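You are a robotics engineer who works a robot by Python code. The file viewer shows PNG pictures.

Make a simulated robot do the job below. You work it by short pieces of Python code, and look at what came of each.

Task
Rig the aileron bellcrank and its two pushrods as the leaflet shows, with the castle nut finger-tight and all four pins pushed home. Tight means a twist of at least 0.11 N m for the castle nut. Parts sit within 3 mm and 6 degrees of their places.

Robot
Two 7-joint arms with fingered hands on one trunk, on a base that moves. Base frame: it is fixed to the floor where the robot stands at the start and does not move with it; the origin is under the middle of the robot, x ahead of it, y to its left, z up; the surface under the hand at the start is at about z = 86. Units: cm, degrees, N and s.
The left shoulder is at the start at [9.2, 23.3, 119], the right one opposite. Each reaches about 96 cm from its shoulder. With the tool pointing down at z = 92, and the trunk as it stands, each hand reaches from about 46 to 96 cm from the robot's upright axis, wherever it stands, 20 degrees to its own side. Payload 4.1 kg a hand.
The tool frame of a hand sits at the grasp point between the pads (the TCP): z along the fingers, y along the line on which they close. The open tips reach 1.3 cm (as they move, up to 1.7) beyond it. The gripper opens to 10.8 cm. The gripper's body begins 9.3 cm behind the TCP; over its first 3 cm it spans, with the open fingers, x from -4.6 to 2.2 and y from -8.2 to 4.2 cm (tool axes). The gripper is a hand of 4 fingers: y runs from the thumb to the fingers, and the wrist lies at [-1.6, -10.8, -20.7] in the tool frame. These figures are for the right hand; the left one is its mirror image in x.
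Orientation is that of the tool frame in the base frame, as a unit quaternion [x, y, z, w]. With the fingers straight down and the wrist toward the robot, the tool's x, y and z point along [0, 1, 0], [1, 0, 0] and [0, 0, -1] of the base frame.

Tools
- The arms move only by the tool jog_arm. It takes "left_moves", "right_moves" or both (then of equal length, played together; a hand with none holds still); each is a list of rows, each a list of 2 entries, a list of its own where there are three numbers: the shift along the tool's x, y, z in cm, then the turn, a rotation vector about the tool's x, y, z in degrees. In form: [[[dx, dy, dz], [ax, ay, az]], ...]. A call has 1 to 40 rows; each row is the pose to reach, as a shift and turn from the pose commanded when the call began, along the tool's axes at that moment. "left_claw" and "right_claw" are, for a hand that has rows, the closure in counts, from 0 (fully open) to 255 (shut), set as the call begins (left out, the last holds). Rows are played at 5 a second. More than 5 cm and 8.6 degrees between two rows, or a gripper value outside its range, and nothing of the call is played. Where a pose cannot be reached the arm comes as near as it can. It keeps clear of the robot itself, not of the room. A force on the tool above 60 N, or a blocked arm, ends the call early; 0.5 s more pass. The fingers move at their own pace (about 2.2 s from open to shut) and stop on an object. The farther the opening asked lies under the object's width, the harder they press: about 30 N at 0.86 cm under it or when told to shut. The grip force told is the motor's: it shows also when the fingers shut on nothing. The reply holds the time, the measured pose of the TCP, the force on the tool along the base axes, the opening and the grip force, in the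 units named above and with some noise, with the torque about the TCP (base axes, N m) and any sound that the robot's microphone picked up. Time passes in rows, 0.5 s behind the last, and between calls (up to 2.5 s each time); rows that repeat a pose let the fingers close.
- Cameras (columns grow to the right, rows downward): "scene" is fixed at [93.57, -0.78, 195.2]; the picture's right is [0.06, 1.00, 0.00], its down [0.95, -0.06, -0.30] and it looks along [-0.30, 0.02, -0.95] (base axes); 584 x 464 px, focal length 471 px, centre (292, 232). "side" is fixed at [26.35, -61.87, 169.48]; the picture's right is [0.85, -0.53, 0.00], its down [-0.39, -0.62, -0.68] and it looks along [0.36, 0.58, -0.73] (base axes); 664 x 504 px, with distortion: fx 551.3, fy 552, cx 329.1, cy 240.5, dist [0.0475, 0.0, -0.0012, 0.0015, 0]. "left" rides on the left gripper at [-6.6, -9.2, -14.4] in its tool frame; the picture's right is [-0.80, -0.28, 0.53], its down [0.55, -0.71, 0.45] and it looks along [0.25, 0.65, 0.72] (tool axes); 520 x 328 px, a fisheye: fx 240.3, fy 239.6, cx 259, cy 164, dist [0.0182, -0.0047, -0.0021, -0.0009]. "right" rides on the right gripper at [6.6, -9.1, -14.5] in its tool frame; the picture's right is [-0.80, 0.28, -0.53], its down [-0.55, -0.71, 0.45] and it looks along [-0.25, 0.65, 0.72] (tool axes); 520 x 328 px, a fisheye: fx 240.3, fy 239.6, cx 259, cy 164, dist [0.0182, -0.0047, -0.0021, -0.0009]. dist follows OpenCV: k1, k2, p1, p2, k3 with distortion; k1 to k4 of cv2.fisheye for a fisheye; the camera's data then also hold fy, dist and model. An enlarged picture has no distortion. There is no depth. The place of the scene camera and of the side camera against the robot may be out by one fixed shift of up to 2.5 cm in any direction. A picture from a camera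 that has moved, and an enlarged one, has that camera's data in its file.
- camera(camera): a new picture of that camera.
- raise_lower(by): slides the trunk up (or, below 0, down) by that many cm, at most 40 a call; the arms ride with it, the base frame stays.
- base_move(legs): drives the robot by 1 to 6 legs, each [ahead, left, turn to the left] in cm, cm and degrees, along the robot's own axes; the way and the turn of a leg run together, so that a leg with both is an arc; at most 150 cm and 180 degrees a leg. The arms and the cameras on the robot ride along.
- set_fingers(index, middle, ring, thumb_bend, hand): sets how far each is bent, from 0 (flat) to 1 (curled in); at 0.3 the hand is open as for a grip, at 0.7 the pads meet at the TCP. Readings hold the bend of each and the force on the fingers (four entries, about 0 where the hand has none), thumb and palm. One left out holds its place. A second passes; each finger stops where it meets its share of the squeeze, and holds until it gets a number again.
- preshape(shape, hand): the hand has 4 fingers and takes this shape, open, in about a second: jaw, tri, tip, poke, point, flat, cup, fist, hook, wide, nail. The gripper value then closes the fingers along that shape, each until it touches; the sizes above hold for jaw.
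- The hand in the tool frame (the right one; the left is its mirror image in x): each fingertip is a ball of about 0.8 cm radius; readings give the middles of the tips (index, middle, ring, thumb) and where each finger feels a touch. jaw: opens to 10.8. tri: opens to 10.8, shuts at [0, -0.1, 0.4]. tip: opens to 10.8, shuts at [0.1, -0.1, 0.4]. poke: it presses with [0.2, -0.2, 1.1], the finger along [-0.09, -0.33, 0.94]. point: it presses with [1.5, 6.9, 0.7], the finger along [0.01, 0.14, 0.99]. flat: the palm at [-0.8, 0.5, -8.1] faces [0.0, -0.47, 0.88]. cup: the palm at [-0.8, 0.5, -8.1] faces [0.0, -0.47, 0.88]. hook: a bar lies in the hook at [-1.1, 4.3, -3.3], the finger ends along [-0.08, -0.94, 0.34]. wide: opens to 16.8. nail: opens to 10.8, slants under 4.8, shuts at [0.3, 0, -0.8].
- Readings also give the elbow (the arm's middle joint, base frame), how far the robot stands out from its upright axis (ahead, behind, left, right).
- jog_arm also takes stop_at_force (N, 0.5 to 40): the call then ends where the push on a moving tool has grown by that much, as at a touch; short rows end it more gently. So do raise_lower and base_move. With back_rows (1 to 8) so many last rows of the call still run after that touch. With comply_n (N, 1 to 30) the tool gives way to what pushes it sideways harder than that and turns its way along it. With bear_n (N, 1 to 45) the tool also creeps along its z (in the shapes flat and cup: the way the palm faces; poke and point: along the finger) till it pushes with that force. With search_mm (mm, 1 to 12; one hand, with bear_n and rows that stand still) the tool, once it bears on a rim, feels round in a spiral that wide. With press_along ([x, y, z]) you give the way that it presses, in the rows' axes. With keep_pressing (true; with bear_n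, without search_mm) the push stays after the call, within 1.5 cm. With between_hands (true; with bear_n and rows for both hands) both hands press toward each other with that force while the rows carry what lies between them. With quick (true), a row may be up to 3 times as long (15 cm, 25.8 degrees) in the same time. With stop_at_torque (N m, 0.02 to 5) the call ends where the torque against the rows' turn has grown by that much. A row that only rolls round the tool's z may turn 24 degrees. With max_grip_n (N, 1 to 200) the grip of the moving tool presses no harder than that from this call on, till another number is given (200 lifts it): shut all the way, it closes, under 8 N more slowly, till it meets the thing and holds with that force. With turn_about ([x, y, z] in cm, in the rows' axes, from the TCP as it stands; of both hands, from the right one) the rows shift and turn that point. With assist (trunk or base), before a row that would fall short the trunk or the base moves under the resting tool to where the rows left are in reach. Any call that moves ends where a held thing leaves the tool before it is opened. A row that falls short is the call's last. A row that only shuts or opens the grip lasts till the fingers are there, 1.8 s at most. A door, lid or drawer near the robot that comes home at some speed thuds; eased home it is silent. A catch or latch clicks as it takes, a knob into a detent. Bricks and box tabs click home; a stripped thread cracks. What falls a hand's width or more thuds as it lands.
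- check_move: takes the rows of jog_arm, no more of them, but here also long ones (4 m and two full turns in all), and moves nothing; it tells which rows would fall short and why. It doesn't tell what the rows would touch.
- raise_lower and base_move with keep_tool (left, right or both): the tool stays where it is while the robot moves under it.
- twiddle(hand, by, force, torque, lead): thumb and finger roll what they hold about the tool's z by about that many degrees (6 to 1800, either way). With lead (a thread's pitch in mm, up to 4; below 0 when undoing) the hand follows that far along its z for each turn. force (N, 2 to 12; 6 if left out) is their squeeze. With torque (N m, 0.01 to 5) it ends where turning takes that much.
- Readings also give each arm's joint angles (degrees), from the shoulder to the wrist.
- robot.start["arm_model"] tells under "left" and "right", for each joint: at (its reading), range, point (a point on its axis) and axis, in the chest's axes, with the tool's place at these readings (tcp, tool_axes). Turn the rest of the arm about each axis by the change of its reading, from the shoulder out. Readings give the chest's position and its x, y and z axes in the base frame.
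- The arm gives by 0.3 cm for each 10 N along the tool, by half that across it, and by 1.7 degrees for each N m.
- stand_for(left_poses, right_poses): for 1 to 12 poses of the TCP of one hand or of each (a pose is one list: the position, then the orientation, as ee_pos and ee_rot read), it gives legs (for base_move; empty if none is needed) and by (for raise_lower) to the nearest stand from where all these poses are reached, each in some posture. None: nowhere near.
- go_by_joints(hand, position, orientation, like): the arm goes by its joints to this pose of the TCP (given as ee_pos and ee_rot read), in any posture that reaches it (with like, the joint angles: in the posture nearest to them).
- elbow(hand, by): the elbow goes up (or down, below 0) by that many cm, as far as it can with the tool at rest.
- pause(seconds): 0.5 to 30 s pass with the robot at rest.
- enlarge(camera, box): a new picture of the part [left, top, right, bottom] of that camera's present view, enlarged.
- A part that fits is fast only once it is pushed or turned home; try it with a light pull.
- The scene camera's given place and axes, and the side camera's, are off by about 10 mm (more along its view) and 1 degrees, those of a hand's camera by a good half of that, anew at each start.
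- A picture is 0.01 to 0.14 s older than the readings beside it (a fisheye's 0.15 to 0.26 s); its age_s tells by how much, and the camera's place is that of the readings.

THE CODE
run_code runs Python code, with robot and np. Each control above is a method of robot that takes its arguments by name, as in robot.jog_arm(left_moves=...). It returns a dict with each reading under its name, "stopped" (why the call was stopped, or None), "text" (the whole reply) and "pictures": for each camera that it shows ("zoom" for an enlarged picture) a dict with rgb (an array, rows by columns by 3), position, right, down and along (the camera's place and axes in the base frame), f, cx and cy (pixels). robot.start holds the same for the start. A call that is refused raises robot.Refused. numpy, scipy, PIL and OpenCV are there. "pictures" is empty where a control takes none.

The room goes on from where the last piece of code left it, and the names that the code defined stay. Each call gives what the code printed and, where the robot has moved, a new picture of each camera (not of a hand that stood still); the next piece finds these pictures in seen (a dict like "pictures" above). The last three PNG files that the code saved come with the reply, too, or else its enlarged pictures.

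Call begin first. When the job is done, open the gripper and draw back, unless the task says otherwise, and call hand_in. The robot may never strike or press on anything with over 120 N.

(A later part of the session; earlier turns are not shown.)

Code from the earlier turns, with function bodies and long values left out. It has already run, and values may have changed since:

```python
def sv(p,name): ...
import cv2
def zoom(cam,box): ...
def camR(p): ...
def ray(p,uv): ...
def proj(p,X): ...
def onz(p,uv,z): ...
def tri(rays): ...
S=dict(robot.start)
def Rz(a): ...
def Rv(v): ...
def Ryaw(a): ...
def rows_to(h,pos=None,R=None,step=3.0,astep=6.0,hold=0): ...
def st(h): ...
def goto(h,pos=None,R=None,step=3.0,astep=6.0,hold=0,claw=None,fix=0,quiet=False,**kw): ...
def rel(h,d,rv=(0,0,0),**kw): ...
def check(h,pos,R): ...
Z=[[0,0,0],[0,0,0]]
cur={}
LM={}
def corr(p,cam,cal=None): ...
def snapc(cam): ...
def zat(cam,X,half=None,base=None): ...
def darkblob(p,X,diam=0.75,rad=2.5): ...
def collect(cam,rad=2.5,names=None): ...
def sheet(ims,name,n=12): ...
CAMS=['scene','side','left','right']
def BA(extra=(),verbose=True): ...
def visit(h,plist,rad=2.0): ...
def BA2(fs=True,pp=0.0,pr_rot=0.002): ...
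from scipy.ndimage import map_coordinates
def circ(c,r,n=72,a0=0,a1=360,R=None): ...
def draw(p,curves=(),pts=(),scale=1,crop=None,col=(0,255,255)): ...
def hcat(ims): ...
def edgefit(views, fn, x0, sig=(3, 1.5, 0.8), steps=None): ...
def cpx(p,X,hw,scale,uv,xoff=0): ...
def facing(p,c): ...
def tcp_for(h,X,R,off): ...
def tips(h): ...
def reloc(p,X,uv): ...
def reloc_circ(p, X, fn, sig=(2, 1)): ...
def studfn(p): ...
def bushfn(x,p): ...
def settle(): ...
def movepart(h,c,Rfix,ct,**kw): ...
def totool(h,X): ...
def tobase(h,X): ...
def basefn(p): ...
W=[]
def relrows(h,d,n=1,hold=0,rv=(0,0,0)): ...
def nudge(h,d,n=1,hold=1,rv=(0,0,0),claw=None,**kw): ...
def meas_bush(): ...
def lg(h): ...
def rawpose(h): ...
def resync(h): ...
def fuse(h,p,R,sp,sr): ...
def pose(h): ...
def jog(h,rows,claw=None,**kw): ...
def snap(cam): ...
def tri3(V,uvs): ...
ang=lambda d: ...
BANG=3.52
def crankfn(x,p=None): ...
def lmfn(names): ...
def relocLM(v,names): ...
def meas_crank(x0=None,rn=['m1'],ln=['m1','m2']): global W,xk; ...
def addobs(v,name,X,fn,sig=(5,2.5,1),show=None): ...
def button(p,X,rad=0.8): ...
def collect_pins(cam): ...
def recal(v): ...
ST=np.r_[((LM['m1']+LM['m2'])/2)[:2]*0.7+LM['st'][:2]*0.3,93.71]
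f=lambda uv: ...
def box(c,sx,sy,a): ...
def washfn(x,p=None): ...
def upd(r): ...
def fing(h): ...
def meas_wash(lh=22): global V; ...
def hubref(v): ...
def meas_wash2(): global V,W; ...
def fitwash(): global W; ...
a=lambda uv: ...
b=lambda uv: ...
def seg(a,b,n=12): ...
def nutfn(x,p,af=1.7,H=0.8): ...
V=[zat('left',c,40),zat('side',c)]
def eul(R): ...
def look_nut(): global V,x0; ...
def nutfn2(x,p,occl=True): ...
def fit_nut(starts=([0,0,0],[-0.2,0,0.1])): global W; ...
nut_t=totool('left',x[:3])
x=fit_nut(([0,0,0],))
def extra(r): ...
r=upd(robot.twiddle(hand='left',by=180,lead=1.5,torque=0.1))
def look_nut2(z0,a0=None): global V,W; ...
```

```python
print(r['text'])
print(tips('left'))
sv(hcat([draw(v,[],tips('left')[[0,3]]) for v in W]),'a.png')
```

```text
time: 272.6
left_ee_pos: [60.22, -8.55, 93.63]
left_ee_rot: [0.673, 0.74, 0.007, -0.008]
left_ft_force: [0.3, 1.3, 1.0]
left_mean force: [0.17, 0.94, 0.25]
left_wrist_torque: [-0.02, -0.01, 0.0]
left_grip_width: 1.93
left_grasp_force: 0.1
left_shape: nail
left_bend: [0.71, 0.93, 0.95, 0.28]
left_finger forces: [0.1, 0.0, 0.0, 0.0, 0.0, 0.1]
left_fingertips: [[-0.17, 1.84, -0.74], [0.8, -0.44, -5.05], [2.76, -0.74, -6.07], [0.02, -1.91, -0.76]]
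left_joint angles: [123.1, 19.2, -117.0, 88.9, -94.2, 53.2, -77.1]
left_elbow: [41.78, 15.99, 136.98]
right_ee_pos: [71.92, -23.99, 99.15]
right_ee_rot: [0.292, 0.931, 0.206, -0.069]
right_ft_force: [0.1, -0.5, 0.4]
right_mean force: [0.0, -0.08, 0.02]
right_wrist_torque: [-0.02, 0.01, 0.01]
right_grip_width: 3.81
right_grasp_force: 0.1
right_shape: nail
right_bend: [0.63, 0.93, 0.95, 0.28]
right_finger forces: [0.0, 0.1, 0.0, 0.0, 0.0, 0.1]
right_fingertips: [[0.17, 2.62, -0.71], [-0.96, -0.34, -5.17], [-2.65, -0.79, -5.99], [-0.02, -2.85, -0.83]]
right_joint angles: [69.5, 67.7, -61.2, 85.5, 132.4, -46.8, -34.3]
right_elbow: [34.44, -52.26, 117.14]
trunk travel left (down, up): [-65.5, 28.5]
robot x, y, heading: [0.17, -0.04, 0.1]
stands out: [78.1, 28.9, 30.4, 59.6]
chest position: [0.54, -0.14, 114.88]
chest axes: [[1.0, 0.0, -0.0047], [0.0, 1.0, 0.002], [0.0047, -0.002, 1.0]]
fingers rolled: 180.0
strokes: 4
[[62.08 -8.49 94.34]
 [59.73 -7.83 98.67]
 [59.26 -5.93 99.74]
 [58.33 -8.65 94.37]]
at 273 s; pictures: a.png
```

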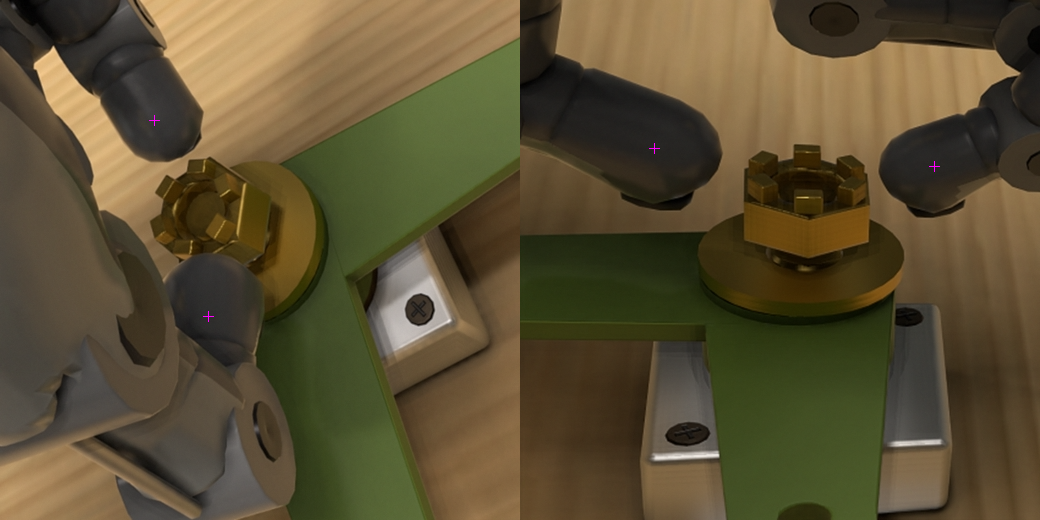

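```python
nudge('left',[0,0,4],n=4)
upd(robot.preshape(shape='tip',hand='left')); jog('left',[Z]*5,190); fing('left')
Rg=Ryaw(5); G=tcp_for('left',[ST[0],ST[1],93.05+0.42],Rg,[0.0,-0.05,0.37])
goto('left',G+[0,0,2],Rg,hold=1); snap('left'); goto('left',G,Rg,step=0.5,hold=1,stop_at_force=3); snap('left'); print(tips('left')[[0,3]])
jog('left',[Z]*6,255,max_grip_n=6); st('left'); fing('left')
z0_=look_nut2(93.05)
```

```text
left t=273.7 p [60.22 -8.5  97.6 ] yaw 5.4 z [-0.003, 0.021, -1.0] F [-0.6, 0.2, 0.4] T [-0.01, 0.0, 0.02] w 1.93 gf 0.1 stop: None
tip w 2.86 bend [0.6, 0.93, 0.95, 0.59] tips [[0.03, 2.09, 0.35], [0.96, -0.37, -5.12], [0.1, -2.22, 0.26]] ff [0.0, 0.1, 0.1, 0.1, 0.0, 0.1] touch None mean [0.07, -0.01, -0.12]
left t=278.4 p [60.33 -8.69 95.83] yaw 5.0 z [-0.001, -0.0, -1.0] F [0.4, -0.2, 0.7] T [0.03, 0.03, 0.02] w 2.86 gf 0.2 stop: None
left t=279.7 p [60.35 -8.68 93.83] yaw 5.0 z [0.001, -0.0, -1.0] F [-1.0, -0.6, -0.9] T [0.0, 0.02, -0.02] w 2.86 gf 0.1 stop: None
[[62.44 -8.48 93.48]
 [58.14 -8.78 93.56]]
left t=282.0 p [60.36 -8.69 93.83] yaw 4.9 z [0.001, -0.001, -1.0] F [0.8, 1.0, 1.2] T [-0.01, -0.03, 0.01] w 1.49 gf 6.0 stop: None
tip w 1.49 bend [0.66, 1.0, 1.0, 0.64] tips [[-0.12, 1.29, 0.39], [0.9, -0.31, -6.2], [0.02, -1.56, 0.29]] ff [5.4, 0.0, 0.0, 0.1, 5.0, 0.0] touch [[-0.07, 0.75, 0.39], None, None, [0.01, -0.9, 0.26]] mean [0.34, 0.15, -0.02]
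  reloc left ['m1'] [ 0.09 -0.09]
  reloc right ['m1'] [-0.05 -0.06]
nut z,angle [93.05  5.09]
at 282 s; pictures: scene, left, side, a.png
```

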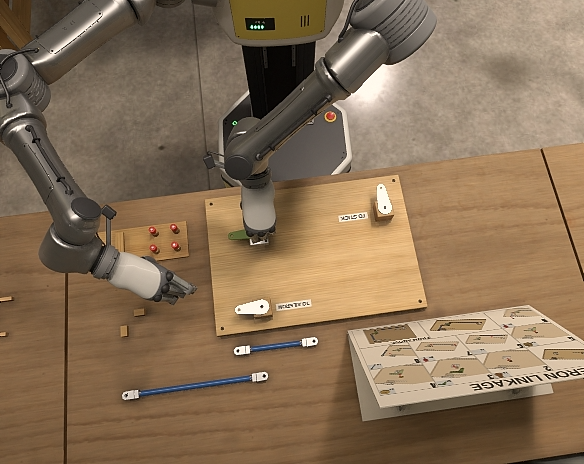

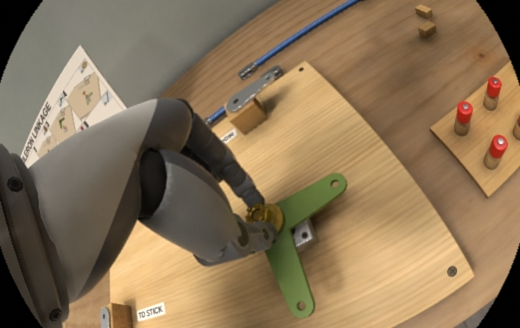

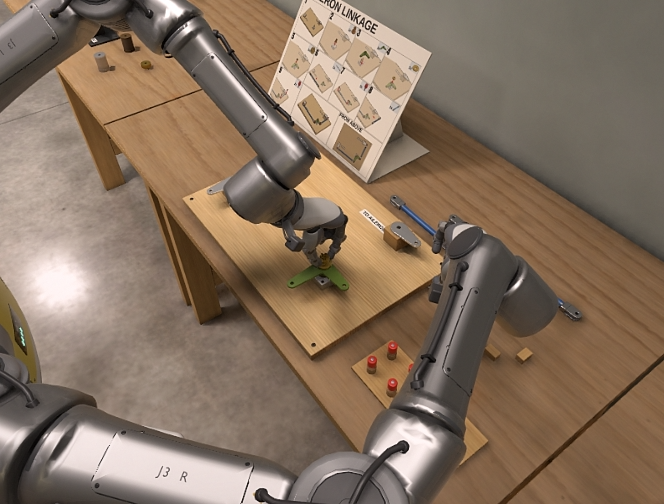

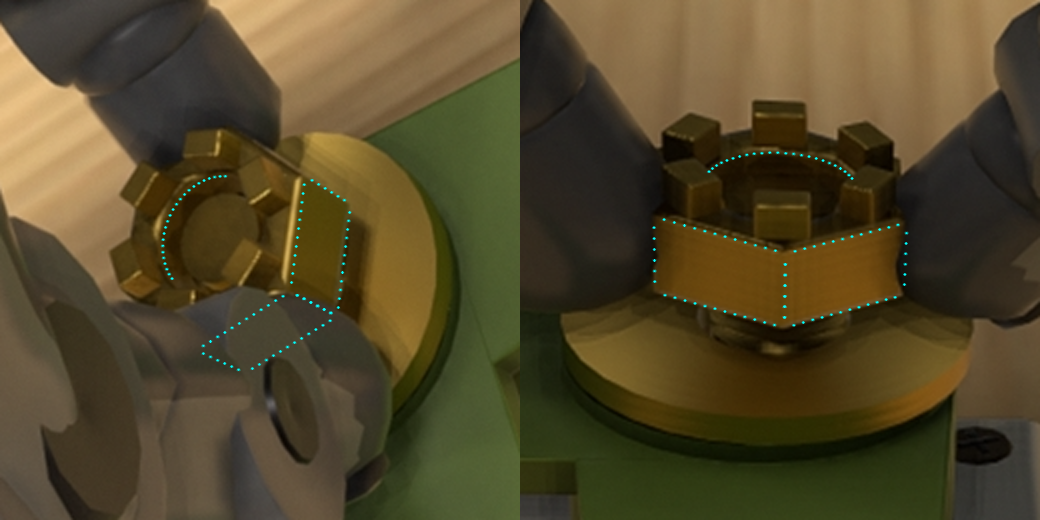

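```python
r=upd(robot.twiddle(hand='left',by=360,lead=1.5,torque=0.1)); resync('left'); st('left'); fing('left'); extra(r); print(S['left_joint angles'])
z0_=look_nut2(92.92)
```

```text
left t=311.1 p [60.36 -8.66 93.9 ] yaw 4.5 z [0.004, 0.007, -1.0] F [0.1, 0.4, -0.1] T [0.01, 0.01, 0.03] w 2.25 gf 0.0 stop: None
tip w 2.25 bend [0.61, 0.93, 0.95, 0.61] tips [[-0.01, 1.92, 0.36], [0.91, -0.5, -5.02], [0.06, -1.93, 0.27]] ff [0.0, 0.1, 0.1, 0.0, 0.0, 0.0] touch None mean [0.03, -0.34, -0.47]
['fingers rolled: 360.0', 'strokes: 4']
[120.7, 21.2, -113.3, 89.8, -97.7, 55.7, -77.3]
  reloc left ['m1'] [ 0.08 -0.09]
  reloc right ['m1'] [-0.05 -0.05]
nut z,angle [92.9   5.13]
at 311 s; pictures: scene, left, side, a.png
```

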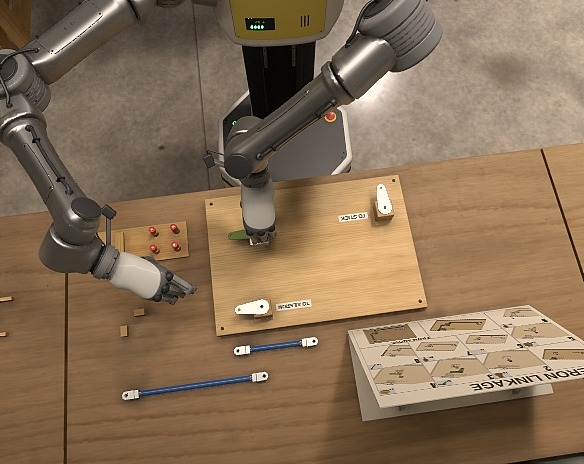

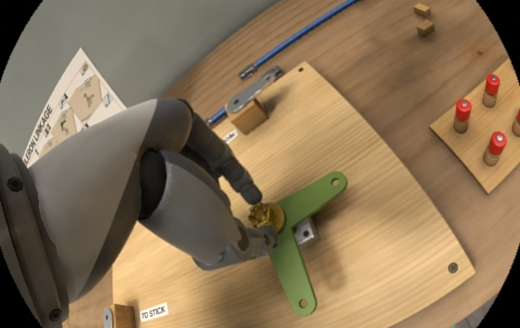

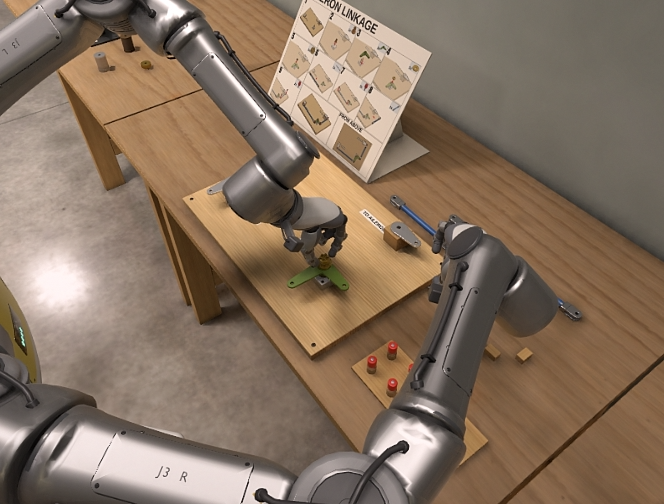

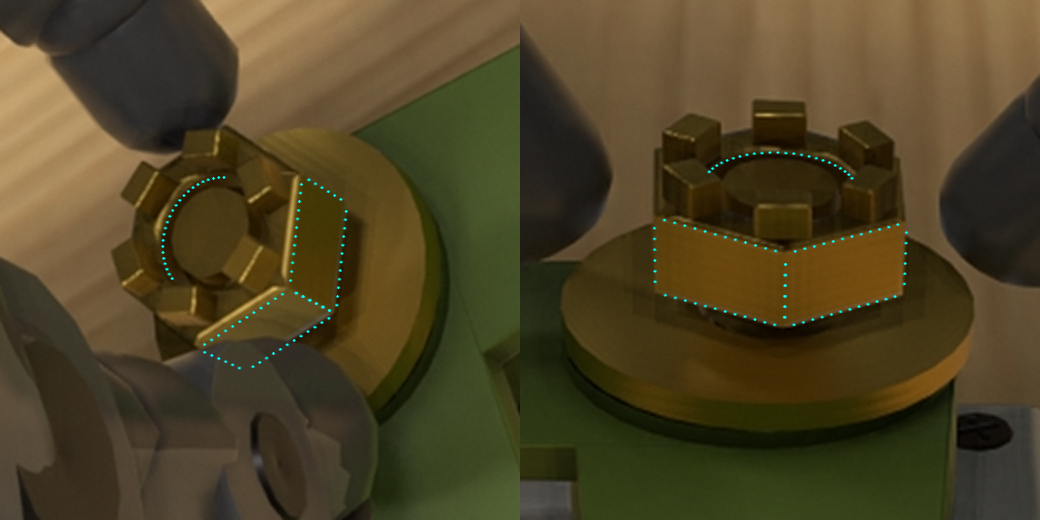

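```python
snap('left'); goto('left',tcp_for('left',[ST[0],ST[1],92.9+0.42],Rg,[-0.03,-0.08,0.37]),Rg,step=0.5,hold=1)
r=upd(robot.twiddle(hand='left',by=720,lead=1.5,torque=0.1)); resync('left'); st('left'); fing('left'); extra(r); print(S['left_joint angles'])
z0_=look_nut2(92.6)
```

```text
left t=311.6 p [60.38 -8.65 93.69] yaw 5.0 z [0.0, 0.0, -1.0] F [-0.2, -0.5, -0.3] T [-0.01, 0.0, -0.02] w 2.25 gf 0.1 stop: None
left t=363.0 p [60.12 -8.65 93.88] yaw 3.6 z [-0.002, 0.032, -0.999] F [0.5, -0.3, -0.9] T [0.04, 0.0, 0.03] w 1.86 gf 0.1 stop: None
tip w 1.86 bend [0.61, 0.94, 0.95, 0.62] tips [[0.02, 1.82, 0.55], [0.9, -0.62, -5.26], [0.06, -1.93, 0.27]] ff [0.0, 0.1, 0.1, 0.0, 0.0, 0.0] touch None mean [-0.09, -0.04, -0.4]
['fingers rolled: 720.0', 'strokes: 5']
[118.2, 21.9, -109.9, 89.3, -99.5, 59.4, -79.8]
  reloc left ['m1'] [0.03 0.04]
  reloc right ['m1'] [-0.05 -0.07]
nut z,angle [92.61 10.81]
at 363 s; pictures: scene, left, side, a.png
```

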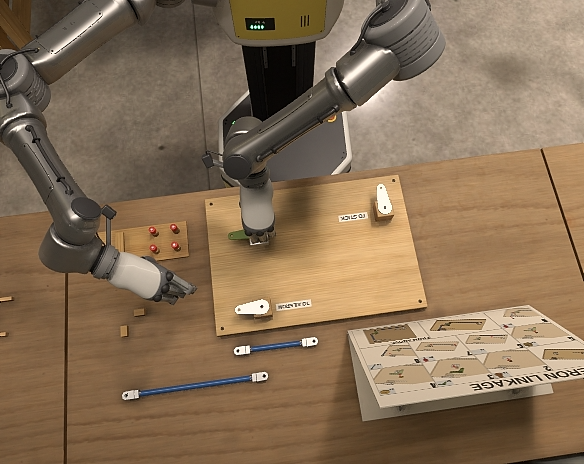

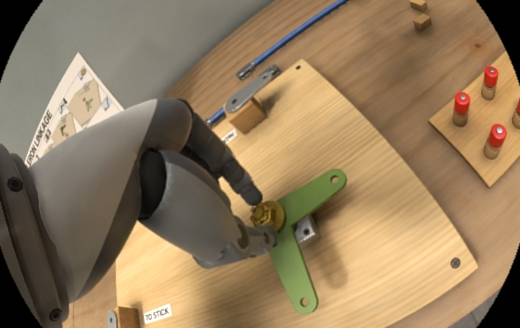

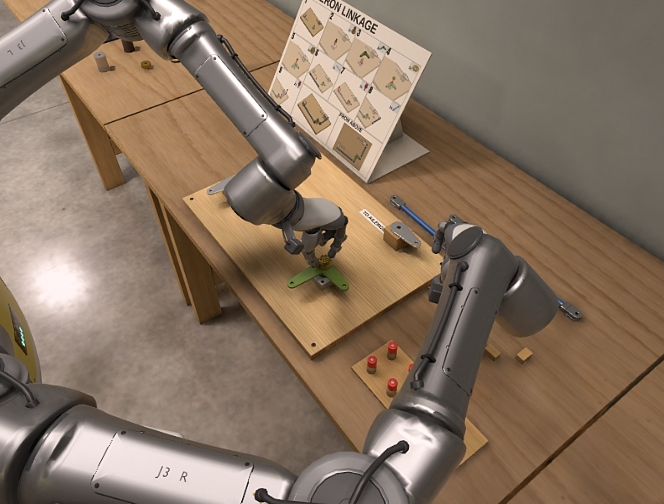

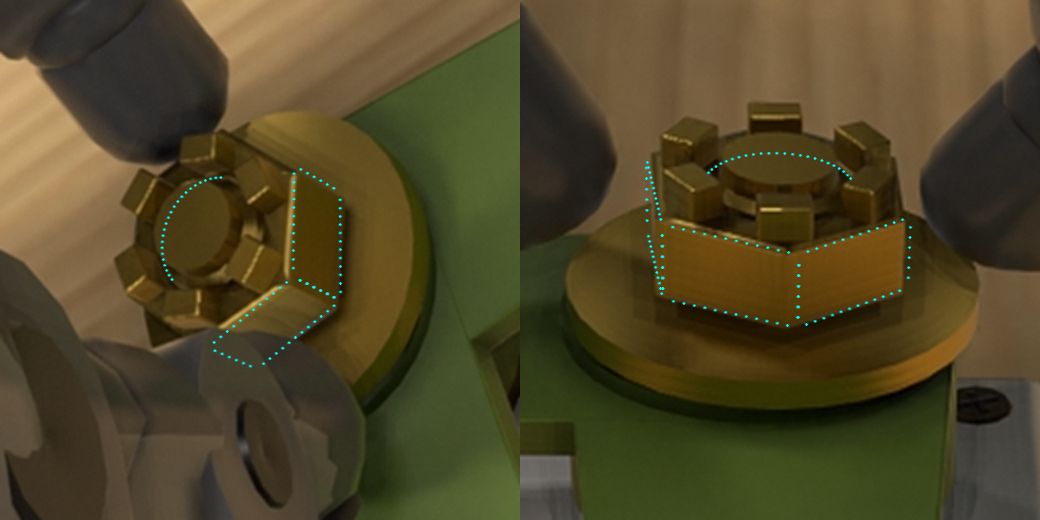

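```python
Rg=Ryaw(8)
goto('left',tcp_for('left',[ST[0],ST[1],93.17],Rg,[-0.03,-0.08,0.37]),Rg,step=0.3,astep=2,hold=1,stop_at_force=4); snap('left')
goto('left',tcp_for('left',[ST[0],ST[1],93.17],Rg,[-0.03,-0.08,0.37]),Rg,hold=1,stop_at_force=4)
r=upd(robot.twiddle(hand='left',by=360,lead=0.8,torque=0.1)); resync('left'); st('left'); fing('left'); extra(r); print(S['left_joint angles'])
z0_=look_nut2(92.46)
```

```text
left t=364.0 p [60.4  -8.62 93.55] yaw 8.1 z [-0.001, -0.0, -1.0] F [-0.3, -0.5, -0.6] T [0.02, 0.0, -0.02] w 1.86 gf 0.2 stop: None
left t=364.5 p [60.38 -8.63 93.53] yaw 8.0 z [-0.0, -0.0, -1.0] F [-0.8, -0.4, -0.1] T [0.01, 0.03, -0.04] w 1.86 gf 0.0 stop: None
left t=393.9 p [60.29 -8.59 93.8 ] yaw 7.8 z [-0.003, 0.003, -1.0] F [-0.3, -1.0, -0.7] T [-0.01, 0.01, -0.01] w 1.81 gf 0.0 stop: None
tip w 1.81 bend [0.61, 0.93, 0.95, 0.63] tips [[0.02, 1.82, 0.55], [0.91, -0.39, -5.05], [0.1, -1.9, 0.36]] ff [0.0, 0.0, 0.0, 0.0, 0.0, 0.1] touch None mean [-0.01, 0.12, -0.62]
['fingers rolled: 360.0', 'strokes: 3']
[117.8, 21.8, -109.4, 88.8, -99.2, 61.0, -76.2]
  reloc left ['m1'] [ 0.04 -0.06]
  reloc right ['m1'] [-0.04 -0.07]
nut z,angle [92.52 10.83]
at 394 s; pictures: scene, left, side, a.png
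```

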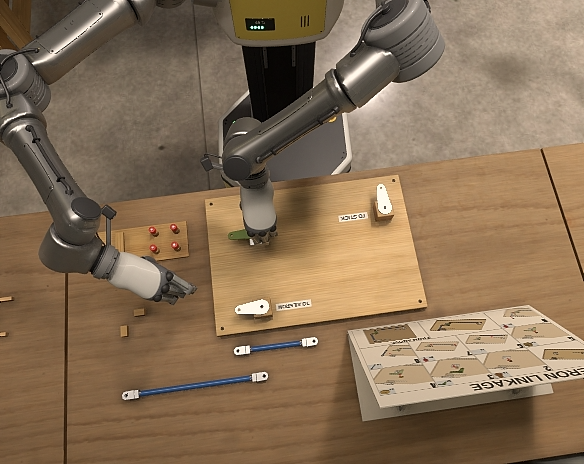

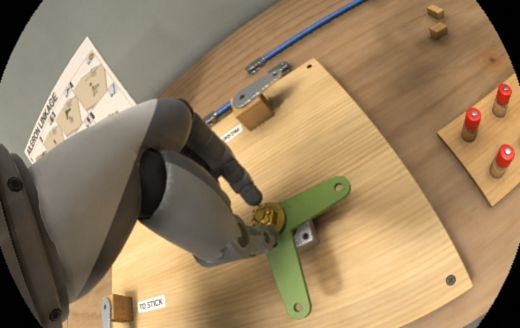

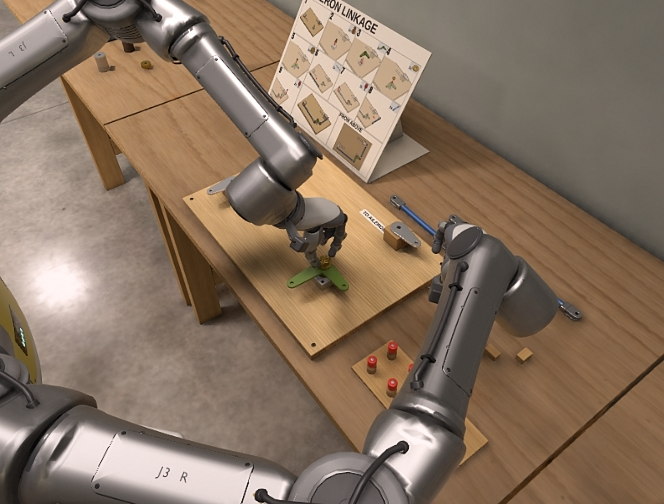

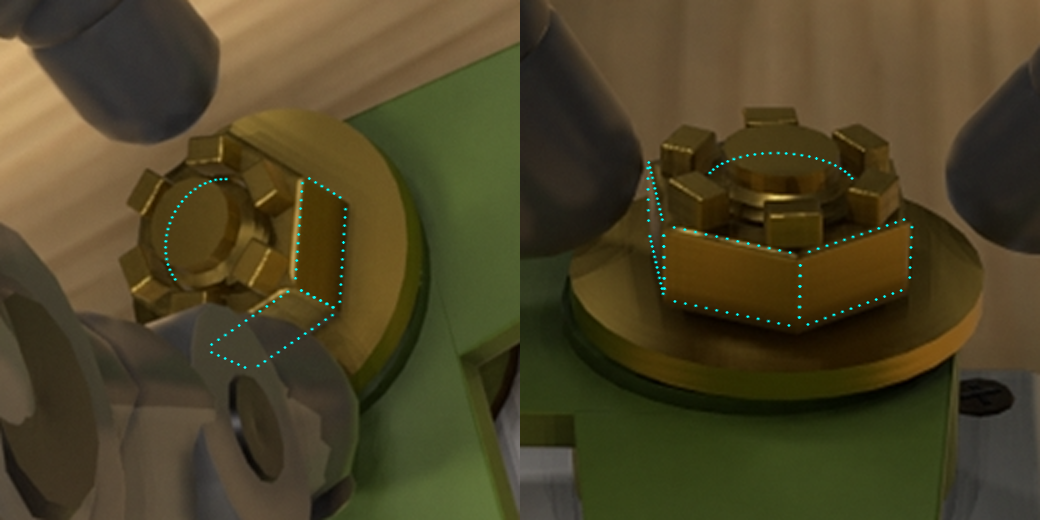

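```python
def torque(h,n=6):
    T=[];F=[]
    for i in range(n):
        upd(robot.pause(seconds=0.5)); T.append(S[h+'_wrist_torque']); F.append(S[h+'_mean force'])
    return np.mean(T,0),np.mean(F,0)
NOFF=np.array([-0.03,-0.08,0.37])
def nutpose(yaw,zb=93.12):
    R=Ryaw(yaw); return tcp_for('left',[ST[0],ST[1],zb],R,NOFF),R
def turnrows(deg,step=5):
    n=int(np.ceil(abs(deg)/step)); rows=[]
    for i in range(1,n+1):
        Q=Rv([0,0,deg*i/n]); c=NOFF*[1,1,0]; rows.append([list(map(float,c-Q@c)),[0,0,float(deg*i/n)]])
    return rows
np.set_printoptions(precision=3)
goto('left',*nutpose(11),claw=195,step=0.3,hold=2); snap('left'); goto('left',*nutpose(11),hold=1)
T0,F0=torque('left'); print('free',T0,F0)
def stroke(yaw0,deg=60,g=14,tq=0.1):
    goto('left',*nutpose(yaw0),claw=195,astep=8,hold=1,quiet=True); snap('left'); goto('left',*nutpose(yaw0),hold=1,quiet=True)
    jog('left',[Z]*4,255,max_grip_n=g); print('  closed w',S['left_grip_width'],'mean F',S.get('left_mean force'))
    r=jog('left',turnrows(deg,4),stop_at_torque=tq); st('left'); 
    T,F=torque('left',4); print('  T',T-T0,'F',F,S.get('left_touch'),[l for l in r['text'].split('\n') if 'sound' in l.lower()])
    return r
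r=stroke(11)
if not r['stopped']:
    jog('left',[Z]*3,195); r=stroke(11)
z0_=look_nut2(92.42)
```

```text
left t=394.8 p [60.376 -8.659 93.47 ] yaw 10.9 z [0.0, 0.001, -1.0] F [0.4, 0.6, -0.1] T [-0.01, 0.03, -0.01] w 2.11 gf 0.1 stop: None
left t=395.3 p [60.38  -8.644 93.496] yaw 11.0 z [0.0, -0.0, -1.0] F [0.3, -0.3, 0.1] T [0.01, 0.01, 0.02] w 2.11 gf 0.1 stop: None
free [0.002 0.002 0.002] [0.063 0.048 0.123]
  closed w 0.9 mean F [-0.58, 0.93, 1.21]
left t=404.3 p [60.421 -8.748 93.464] yaw -48.9 z [0.003, 0.001, -1.0] F [-1.0, 0.5, 1.5] T [-0.05, -0.03, 0.02] w 0.91 gf 14.4 stop: None
  T [-0.047 -0.012  0.023] F [-1.665 -0.203  1.958] [[-0.11, 0.97, 0.59], None, None, [-0.07, -0.93, 0.47]] []
  closed w 1.12 mean F [-0.37, -0.02, 0.1]
left t=415.9 p [60.487 -8.633 93.496] yaw -48.7 z [-0.002, 0.001, -1.0] F [1.2, -0.2, 0.4] T [-0.01, -0.02, -0.02] w 1.06 gf 13.9 stop: None
  T [ 0.003 -0.022  0.023] F [ 1.22  -0.182  0.225] [[-0.31, 0.8, 0.48], None, None, [0.04, -0.86, 0.38]] []
  reloc left ['m1'] [ 0.155 -0.081]
  reloc right ['m1'] [-0.064 -0.063]
nut z,angle [92.49  10.853]
at 418 s; pictures: scene, left, side, a.png
```

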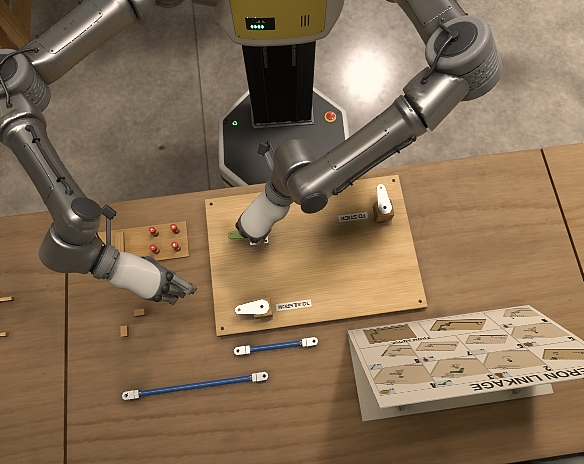

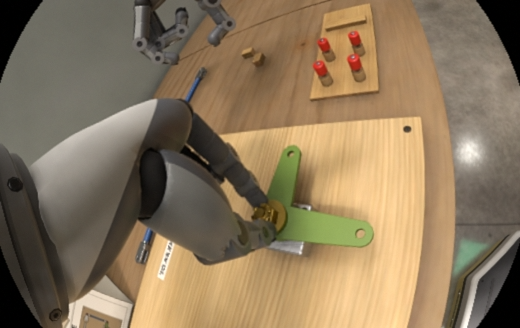

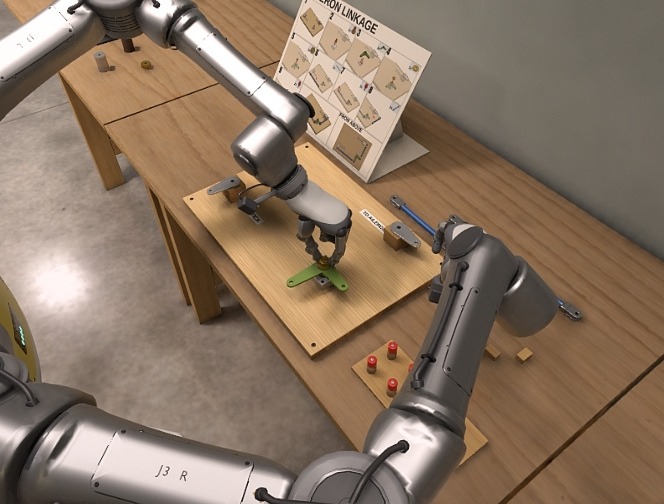

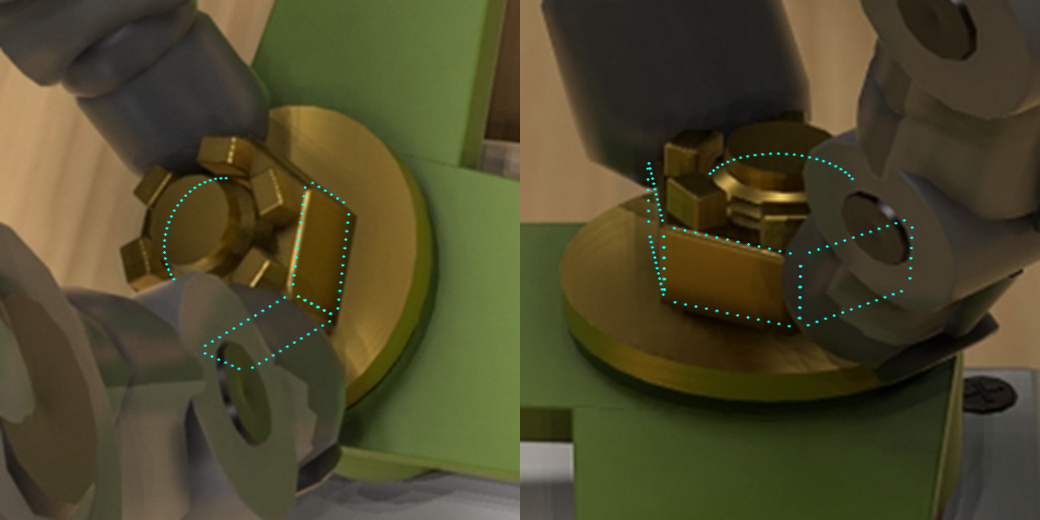

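```python
for i in range(6):
    jog('left',[Z]*3,195); r=stroke(11,g=16,tq=0.09)
    if r['stopped']: break
z0_=look_nut2(92.38)
```

```text
closed w 0.97 mean F [-0.68, 2.22, 1.12]
left t=428.3 p [60.268 -8.715 93.518] yaw -49.0 z [0.0, 0.004, -1.0] F [-2.5, -0.6, 1.1] T [0.01, 0.0, 0.15] w 0.87 gf 15.2 stop: None
  T [0.003 0.018 0.113] F [-2.173 -0.558  2.103] [[-0.13, 0.87, 0.5], None, None, [0.14, -0.91, 0.42]] []
  closed w 1.38 mean F [0.2, 0.3, 0.08]
  [resync left: off by [0.582 0.576 0.164], 0.7 deg]
left t=441.0 p [60.97 -8.15 93.65] yaw -48.8 z [0.002, 0.011, -1.0] F [13.0, 8.2, 3.7] T [0.05, -0.03, 0.04] w 1.33 gf 16.4 stop: None
  T [-0.014 -0.044  0.038] F [12.322  7.76   3.883] [[-0.4, 0.72, 0.53], None, None, [-0.37, -0.86, 0.25]] []
  [resync left: off by [-0.662 -0.458 -0.13 ], 0.5 deg]
  closed w 1.18 mean F [0.72, 0.04, 1.49]
left t=450.4 p [60.41 -8.65 93.42] yaw -0.2 z [0.003, 0.006, -1.0] F [-0.9, 0.3, 1.2] T [-0.01, -0.04, 0.09] w 1.19 gf 15.9 stop: stopped in row 4 (left hand): the torque grew by the amount asked; the commanded pose is now the measured one
  T [ 0.018 -0.014  0.046] F [-0.957 -0.24   0.293] [[-0.18, 0.83, 0.5], None, None, [0.05, -0.98, 0.26]] []
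  reloc left ['m1'] [ 0.077 -0.027]
  reloc right ['m1'] [-0.065 -0.07 ]
nut z,angle [92.438  3.824]
at 452 s; pictures: scene, left, side, a.png
```

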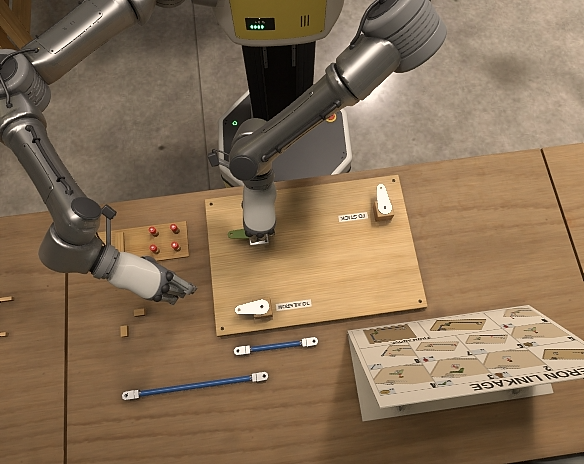

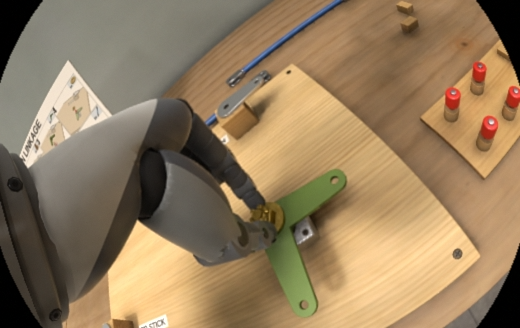

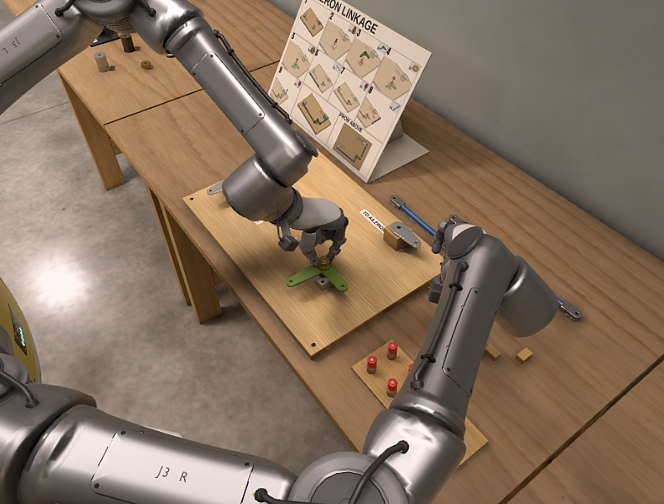

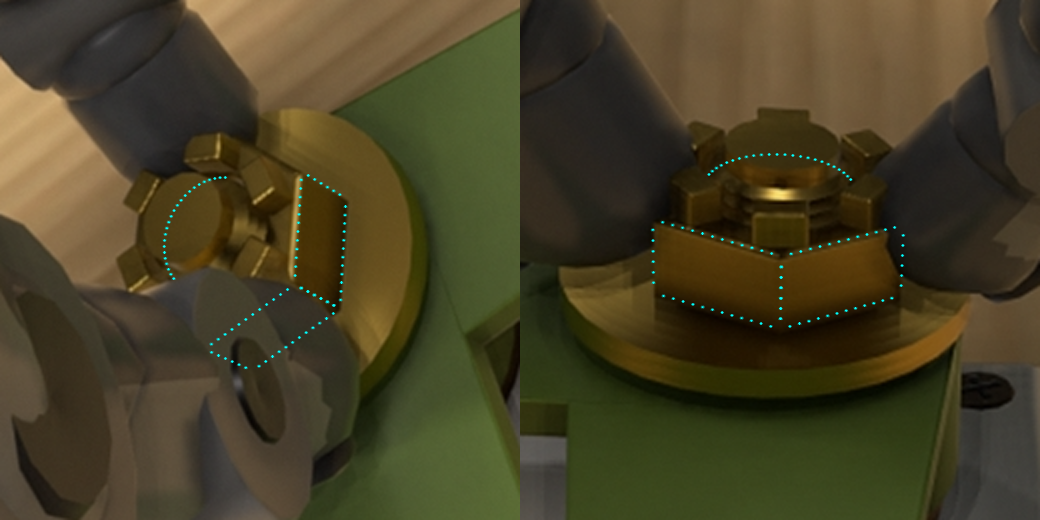

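```python
jog('left',[Z]*3,195); a_before=look_nut2(92.42)
goto('left',*nutpose(6,93.08),hold=1); snap('left'); goto('left',*nutpose(6,93.08),hold=1)
T0,F0=torque('left',6); print('free',T0,F0)
jog('left',[Z]*6,255,max_grip_n=28); fing('left')
T,F=torque('left',4); print('T',T-T0,'F',F)
for i in range(8):
    r=jog('left',turnrows(2,2)); T,F=torque('left',5); print(i,'yaw %.1f'%ang(rawpose('left')[1][:,1]),'T',T-T0,'F',F,S['left_grasp_force'],S.get('left_touch'),[l for l in r['text'].split('\n') if 'sound' in l.lower()])
    if (T-T0)[2]>0.16 or np.linalg.norm(F)>10: break
z0_=look_nut2(92.42)
```

```text
reloc left ['m1'] [ 0.078 -0.023]
  reloc right ['m1'] [-0.073 -0.064]
nut z,angle [92.425 55.39 ]
left t=455.2 p [60.379 -8.613 93.437] yaw 5.9 z [-0.001, 0.0, -1.0] F [-0.2, -0.3, 0.0] T [-0.01, -0.01, 0.05] w 2.57 gf 0.1 stop: None
left t=455.6 p [60.389 -8.647 93.455] yaw 6.0 z [-0.001, 0.0, -1.0] F [0.2, -0.4, 0.1] T [0.0, 0.01, 0.01] w 2.57 gf 0.1 stop: None
free [-0.005  0.02  -0.005] [-0.05  -0.057  0.047]
tip w 1.06 bend [0.67, 1.0, 1.0, 0.64] tips [[-0.09, 1.18, 0.36], [0.89, -0.23, -6.29], [0.0, -1.45, 0.33]] ff [27.6, 0.0, 0.0, 0.1, 26.1, 0.0] touch [[-0.05, 0.83, 0.6], None, None, [0.07, -1.04, 0.28]] mean [-0.31, 0.85, 1.16]
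T [ 0.042 -0.088  0.02 ] F [-0.653  1.728  1.567]
0 yaw 4.0 T [ 0.027 -0.028  0.051] F [-0.736 -0.268 -0.03 ] 27.8 [[-0.09, 0.81, 0.51], None, None, [-0.05, -1.01, 0.32]] []
1 yaw 2.1 T [ 0.017 -0.008  0.089] F [-1.216 -0.04  -0.038] 28.6 [[-0.12, 0.66, 0.5], None, None, [0.0, -1.07, 0.3]] []
2 yaw 0.3 T [-0.001 -0.012  0.135] F [-1.172 -0.378 -0.048] 28.2 [[-0.14, 0.68, 0.39], None, None, [-0.02, -1.04, 0.32]] []
3 yaw -1.8 T [ 0.009 -0.01   0.143] F [-1.122 -0.44   0.358] 28.2 [[-0.11, 0.74, 0.42], None, None, [0.08, -0.96, 0.27]] []
4 yaw -4.0 T [-0.003 -0.008  0.157] F [-1.252 -0.166  0.218] 27.8 [[-0.12, 0.7, 0.37], None, None, [-0.04, -1.03, 0.34]] []
5 yaw -5.5 T [ 0.021 -0.012  0.183] F [-1.778  0.022  1.716] 27.7 [[-0.1, 0.88, 0.47], None, None, [-0.02, -1.02, 0.26]] []
  reloc left ['m1'] [ 0.092 -0.056]
  reloc right ['m1'] [-0.069 -0.062]
nut z,angle [92.424 59.438]
at 483 s; pictures: scene, left, side, a.png
```

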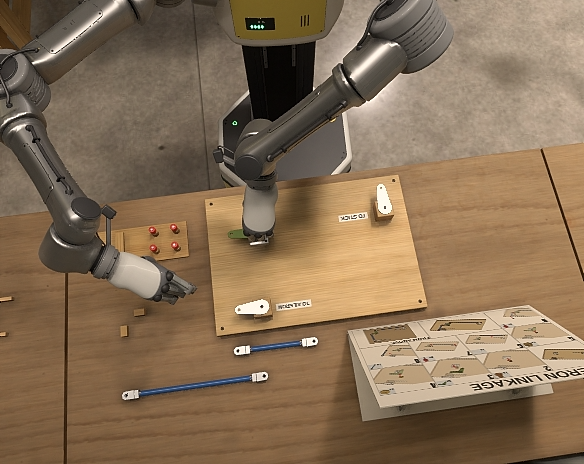

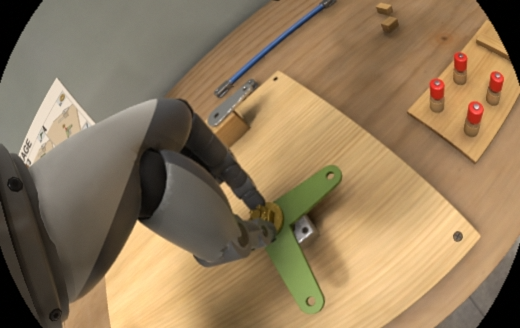

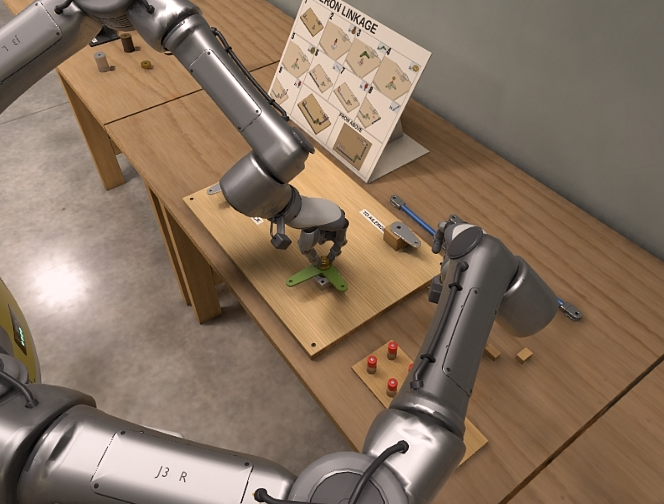

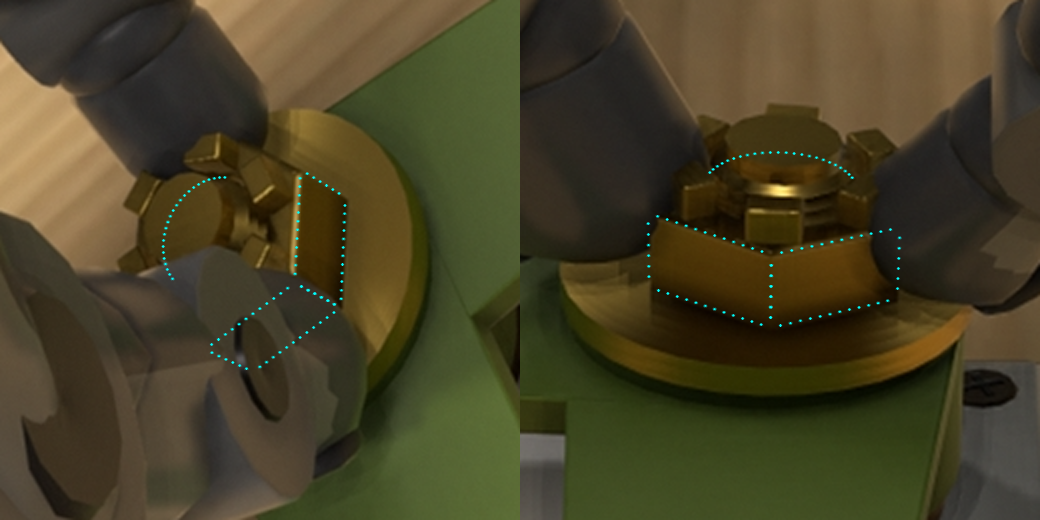

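```python
np.set_printoptions(precision=2)
jog('left',[Z]*4,190); nudge('left',[0,0,6],n=6)
goto('left',[58,8,102],Ryaw(0)); settle()
for cc in CAMS: snap(cc)
VK=[relocLM(zat('right',ST+[-2,-2,-2],65),['m1']),zat('left',ST+[-2,-2,-2],40),zat('scene',ST+[-2,-2,-2])]
crank2=lambda x,p=None: crankfn(x)[2:]
xk=edgefit(VK,lambda x,p:crank2(np.r_[ST[:2],x]),[92.05,0,0,4],sig=(3,1.5,0.8),steps=[.03,.5,.5,.5]); print('crank',xk); xk=np.r_[ST[:2],xk]
sv(hcat([draw(v,crank2(xk)) for v in VK]),'a.png')
sv(zat('right',ST-[0,0,1.5],22),'b.png')
```

```text
left t=485.9 p [60.44 -8.7  99.45] yaw -5.8 z [0.005, 0.001, -1.0] F [-0.5, -0.2, 0.0] T [0.04, -0.01, -0.01] w 2.8 gf 0.2 stop: None
left t=487.6 p [ 58.02   7.99 101.91] yaw -0.4 z [-0.001, -0.001, -1.0] F [-0.8, -0.4, -0.5] T [0.03, 0.01, 0.04] w 2.8 gf 0.0 stop: None
  reloc right ['m1'] [-0.12 -0.07]
crank [92.58  4.13 -3.72  5.85]
at 488 s; pictures: scene, left, side, a.png, b.png
```

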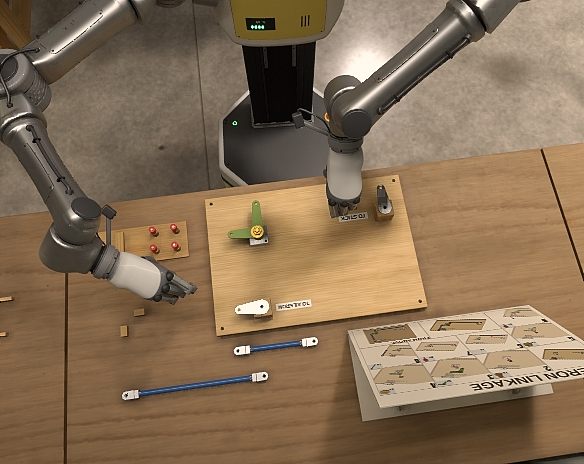

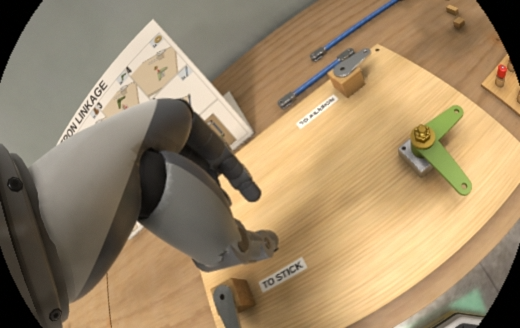

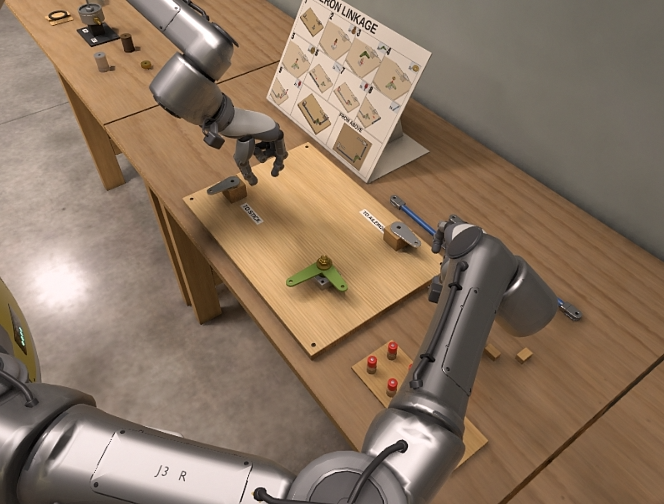

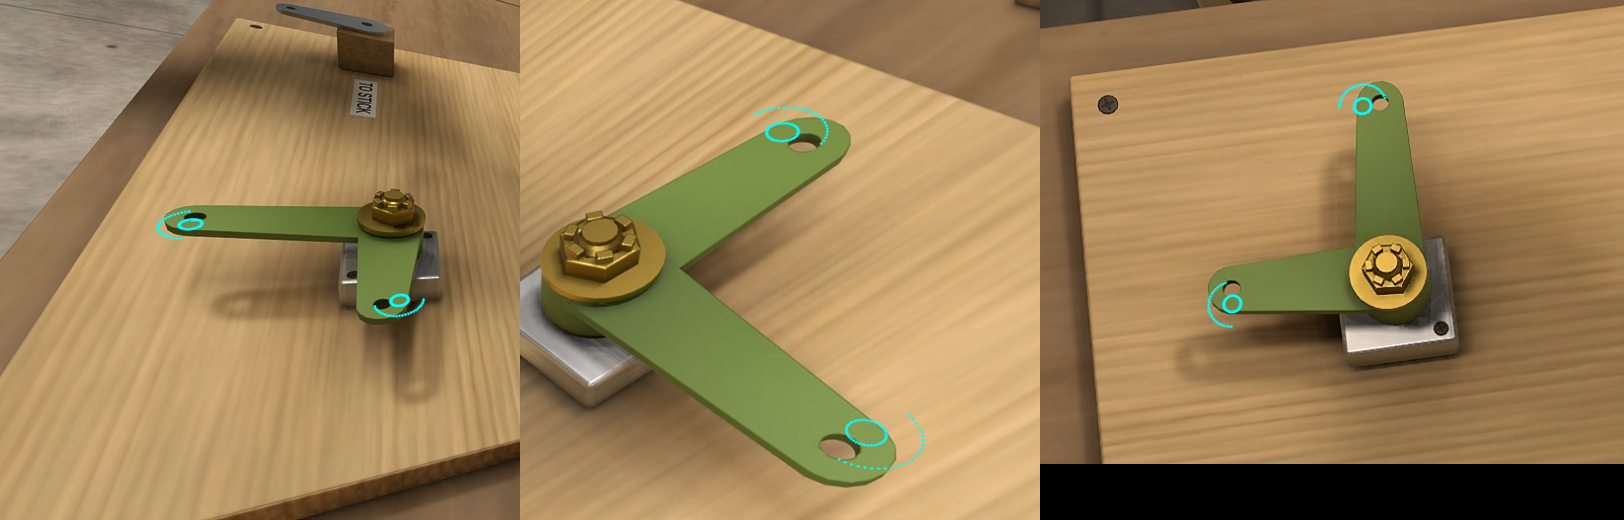

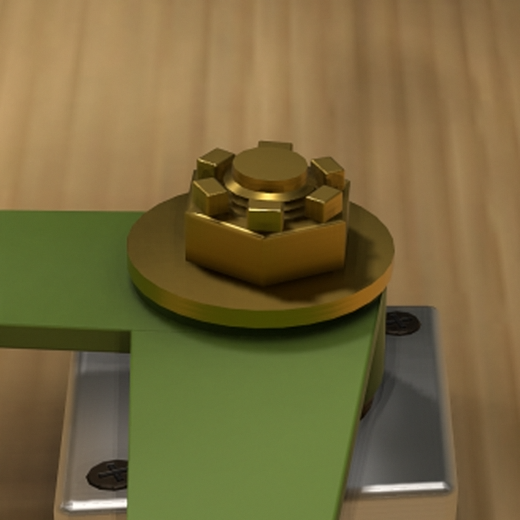

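```python
xk=edgefit(VK,lambda x,p:crank2(np.r_[x[:3],0,0,x[3]]),np.r_[ST[:2],92.05,0.5],sig=(3,1.5,0.8),steps=[.02,.02,.02,.5]); print('crank',xk); xk=np.r_[xk[:3],0,0,xk[3]]
U=Rz(BANG)@[1,0,0]; Vv=Rz(BANG)@[0,1,0]
HS=LM['stkp']-5*U; HA=LM['ailp']-5*Vv
goto('right',[80,-30,101],Ryaw(30)); settle(); 
goto('left',[58,30,100],Ryaw(0)); settle()
for cc in CAMS: snap(cc)
vs=[zat('left',HS,30),zat('side',HS),zat('scene',HS)]
x=edgefit(vs,lambda x,p:[circ(x[:3],x[3])],np.r_[HS,0.325],sig=(2,1)); print(HS,x); HS=x[:3]
va=[zat('right',HA,30),zat('side',HA),zat('scene',HA)]
x=edgefit(va,lambda x,p:[circ(x[:3],x[3])],np.r_[HA,0.325],sig=(2,1)); print(HA,x); HA=x[:3]
sv(hcat([draw(v,[circ(HS,0.325),circ(HS,0.9),circ(HS-[0,0,0.4],0.9)],crop=(HS,70),scale=3) for v in vs]),'a.png')
sv(hcat([draw(v,[circ(HA,0.325),circ(HA,0.9),circ(HA-[0,0,0.4],0.9)],crop=(HA,70),scale=3) for v in va]),'b.png')
sc=corr(cur['scene'],'scene')
RE={n:onz(sc,uv,87.3) for n,uv in [('L0',(127,396)),('L1',(264,376)),('S0',(239,351)),('S1',(314,341.5))]}; print(RE)
```

```text
crank [60.35 -8.7  92.08  0.31]
right t=490.4 p [ 80.03 -29.93 100.98] yaw 29.9 z [-0.0, 0.0, -1.0] F [-0.1, -0.1, -0.5] T [-0.01, -0.02, 0.0] w 3.81 gf 0.1 stop: None
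left t=493.1 p [ 58.01  30.04 100.  ] yaw 0.0 z [-0.0, -0.002, -1.0] F [0.1, 0.1, -0.7] T [0.01, -0.01, 0.01] w 2.8 gf 0.1 stop: None
[51.52 20.84 91.81] [51.48 20.82 91.83  0.33]
[ 77.63 -13.66  91.86] [ 77.62 -13.63  91.8    0.35]
{'L0': array([ 93.59, -38.98,  87.3 ]), 'L1': array([91.7, -9.3, 87.3]), 'S0': array([ 86.  , -14.51,  87.3 ]), 'S1': array([85.22,  2.21, 87.3 ])}
at 494 s; pictures: scene, right, left, side, a.png, b.png
```

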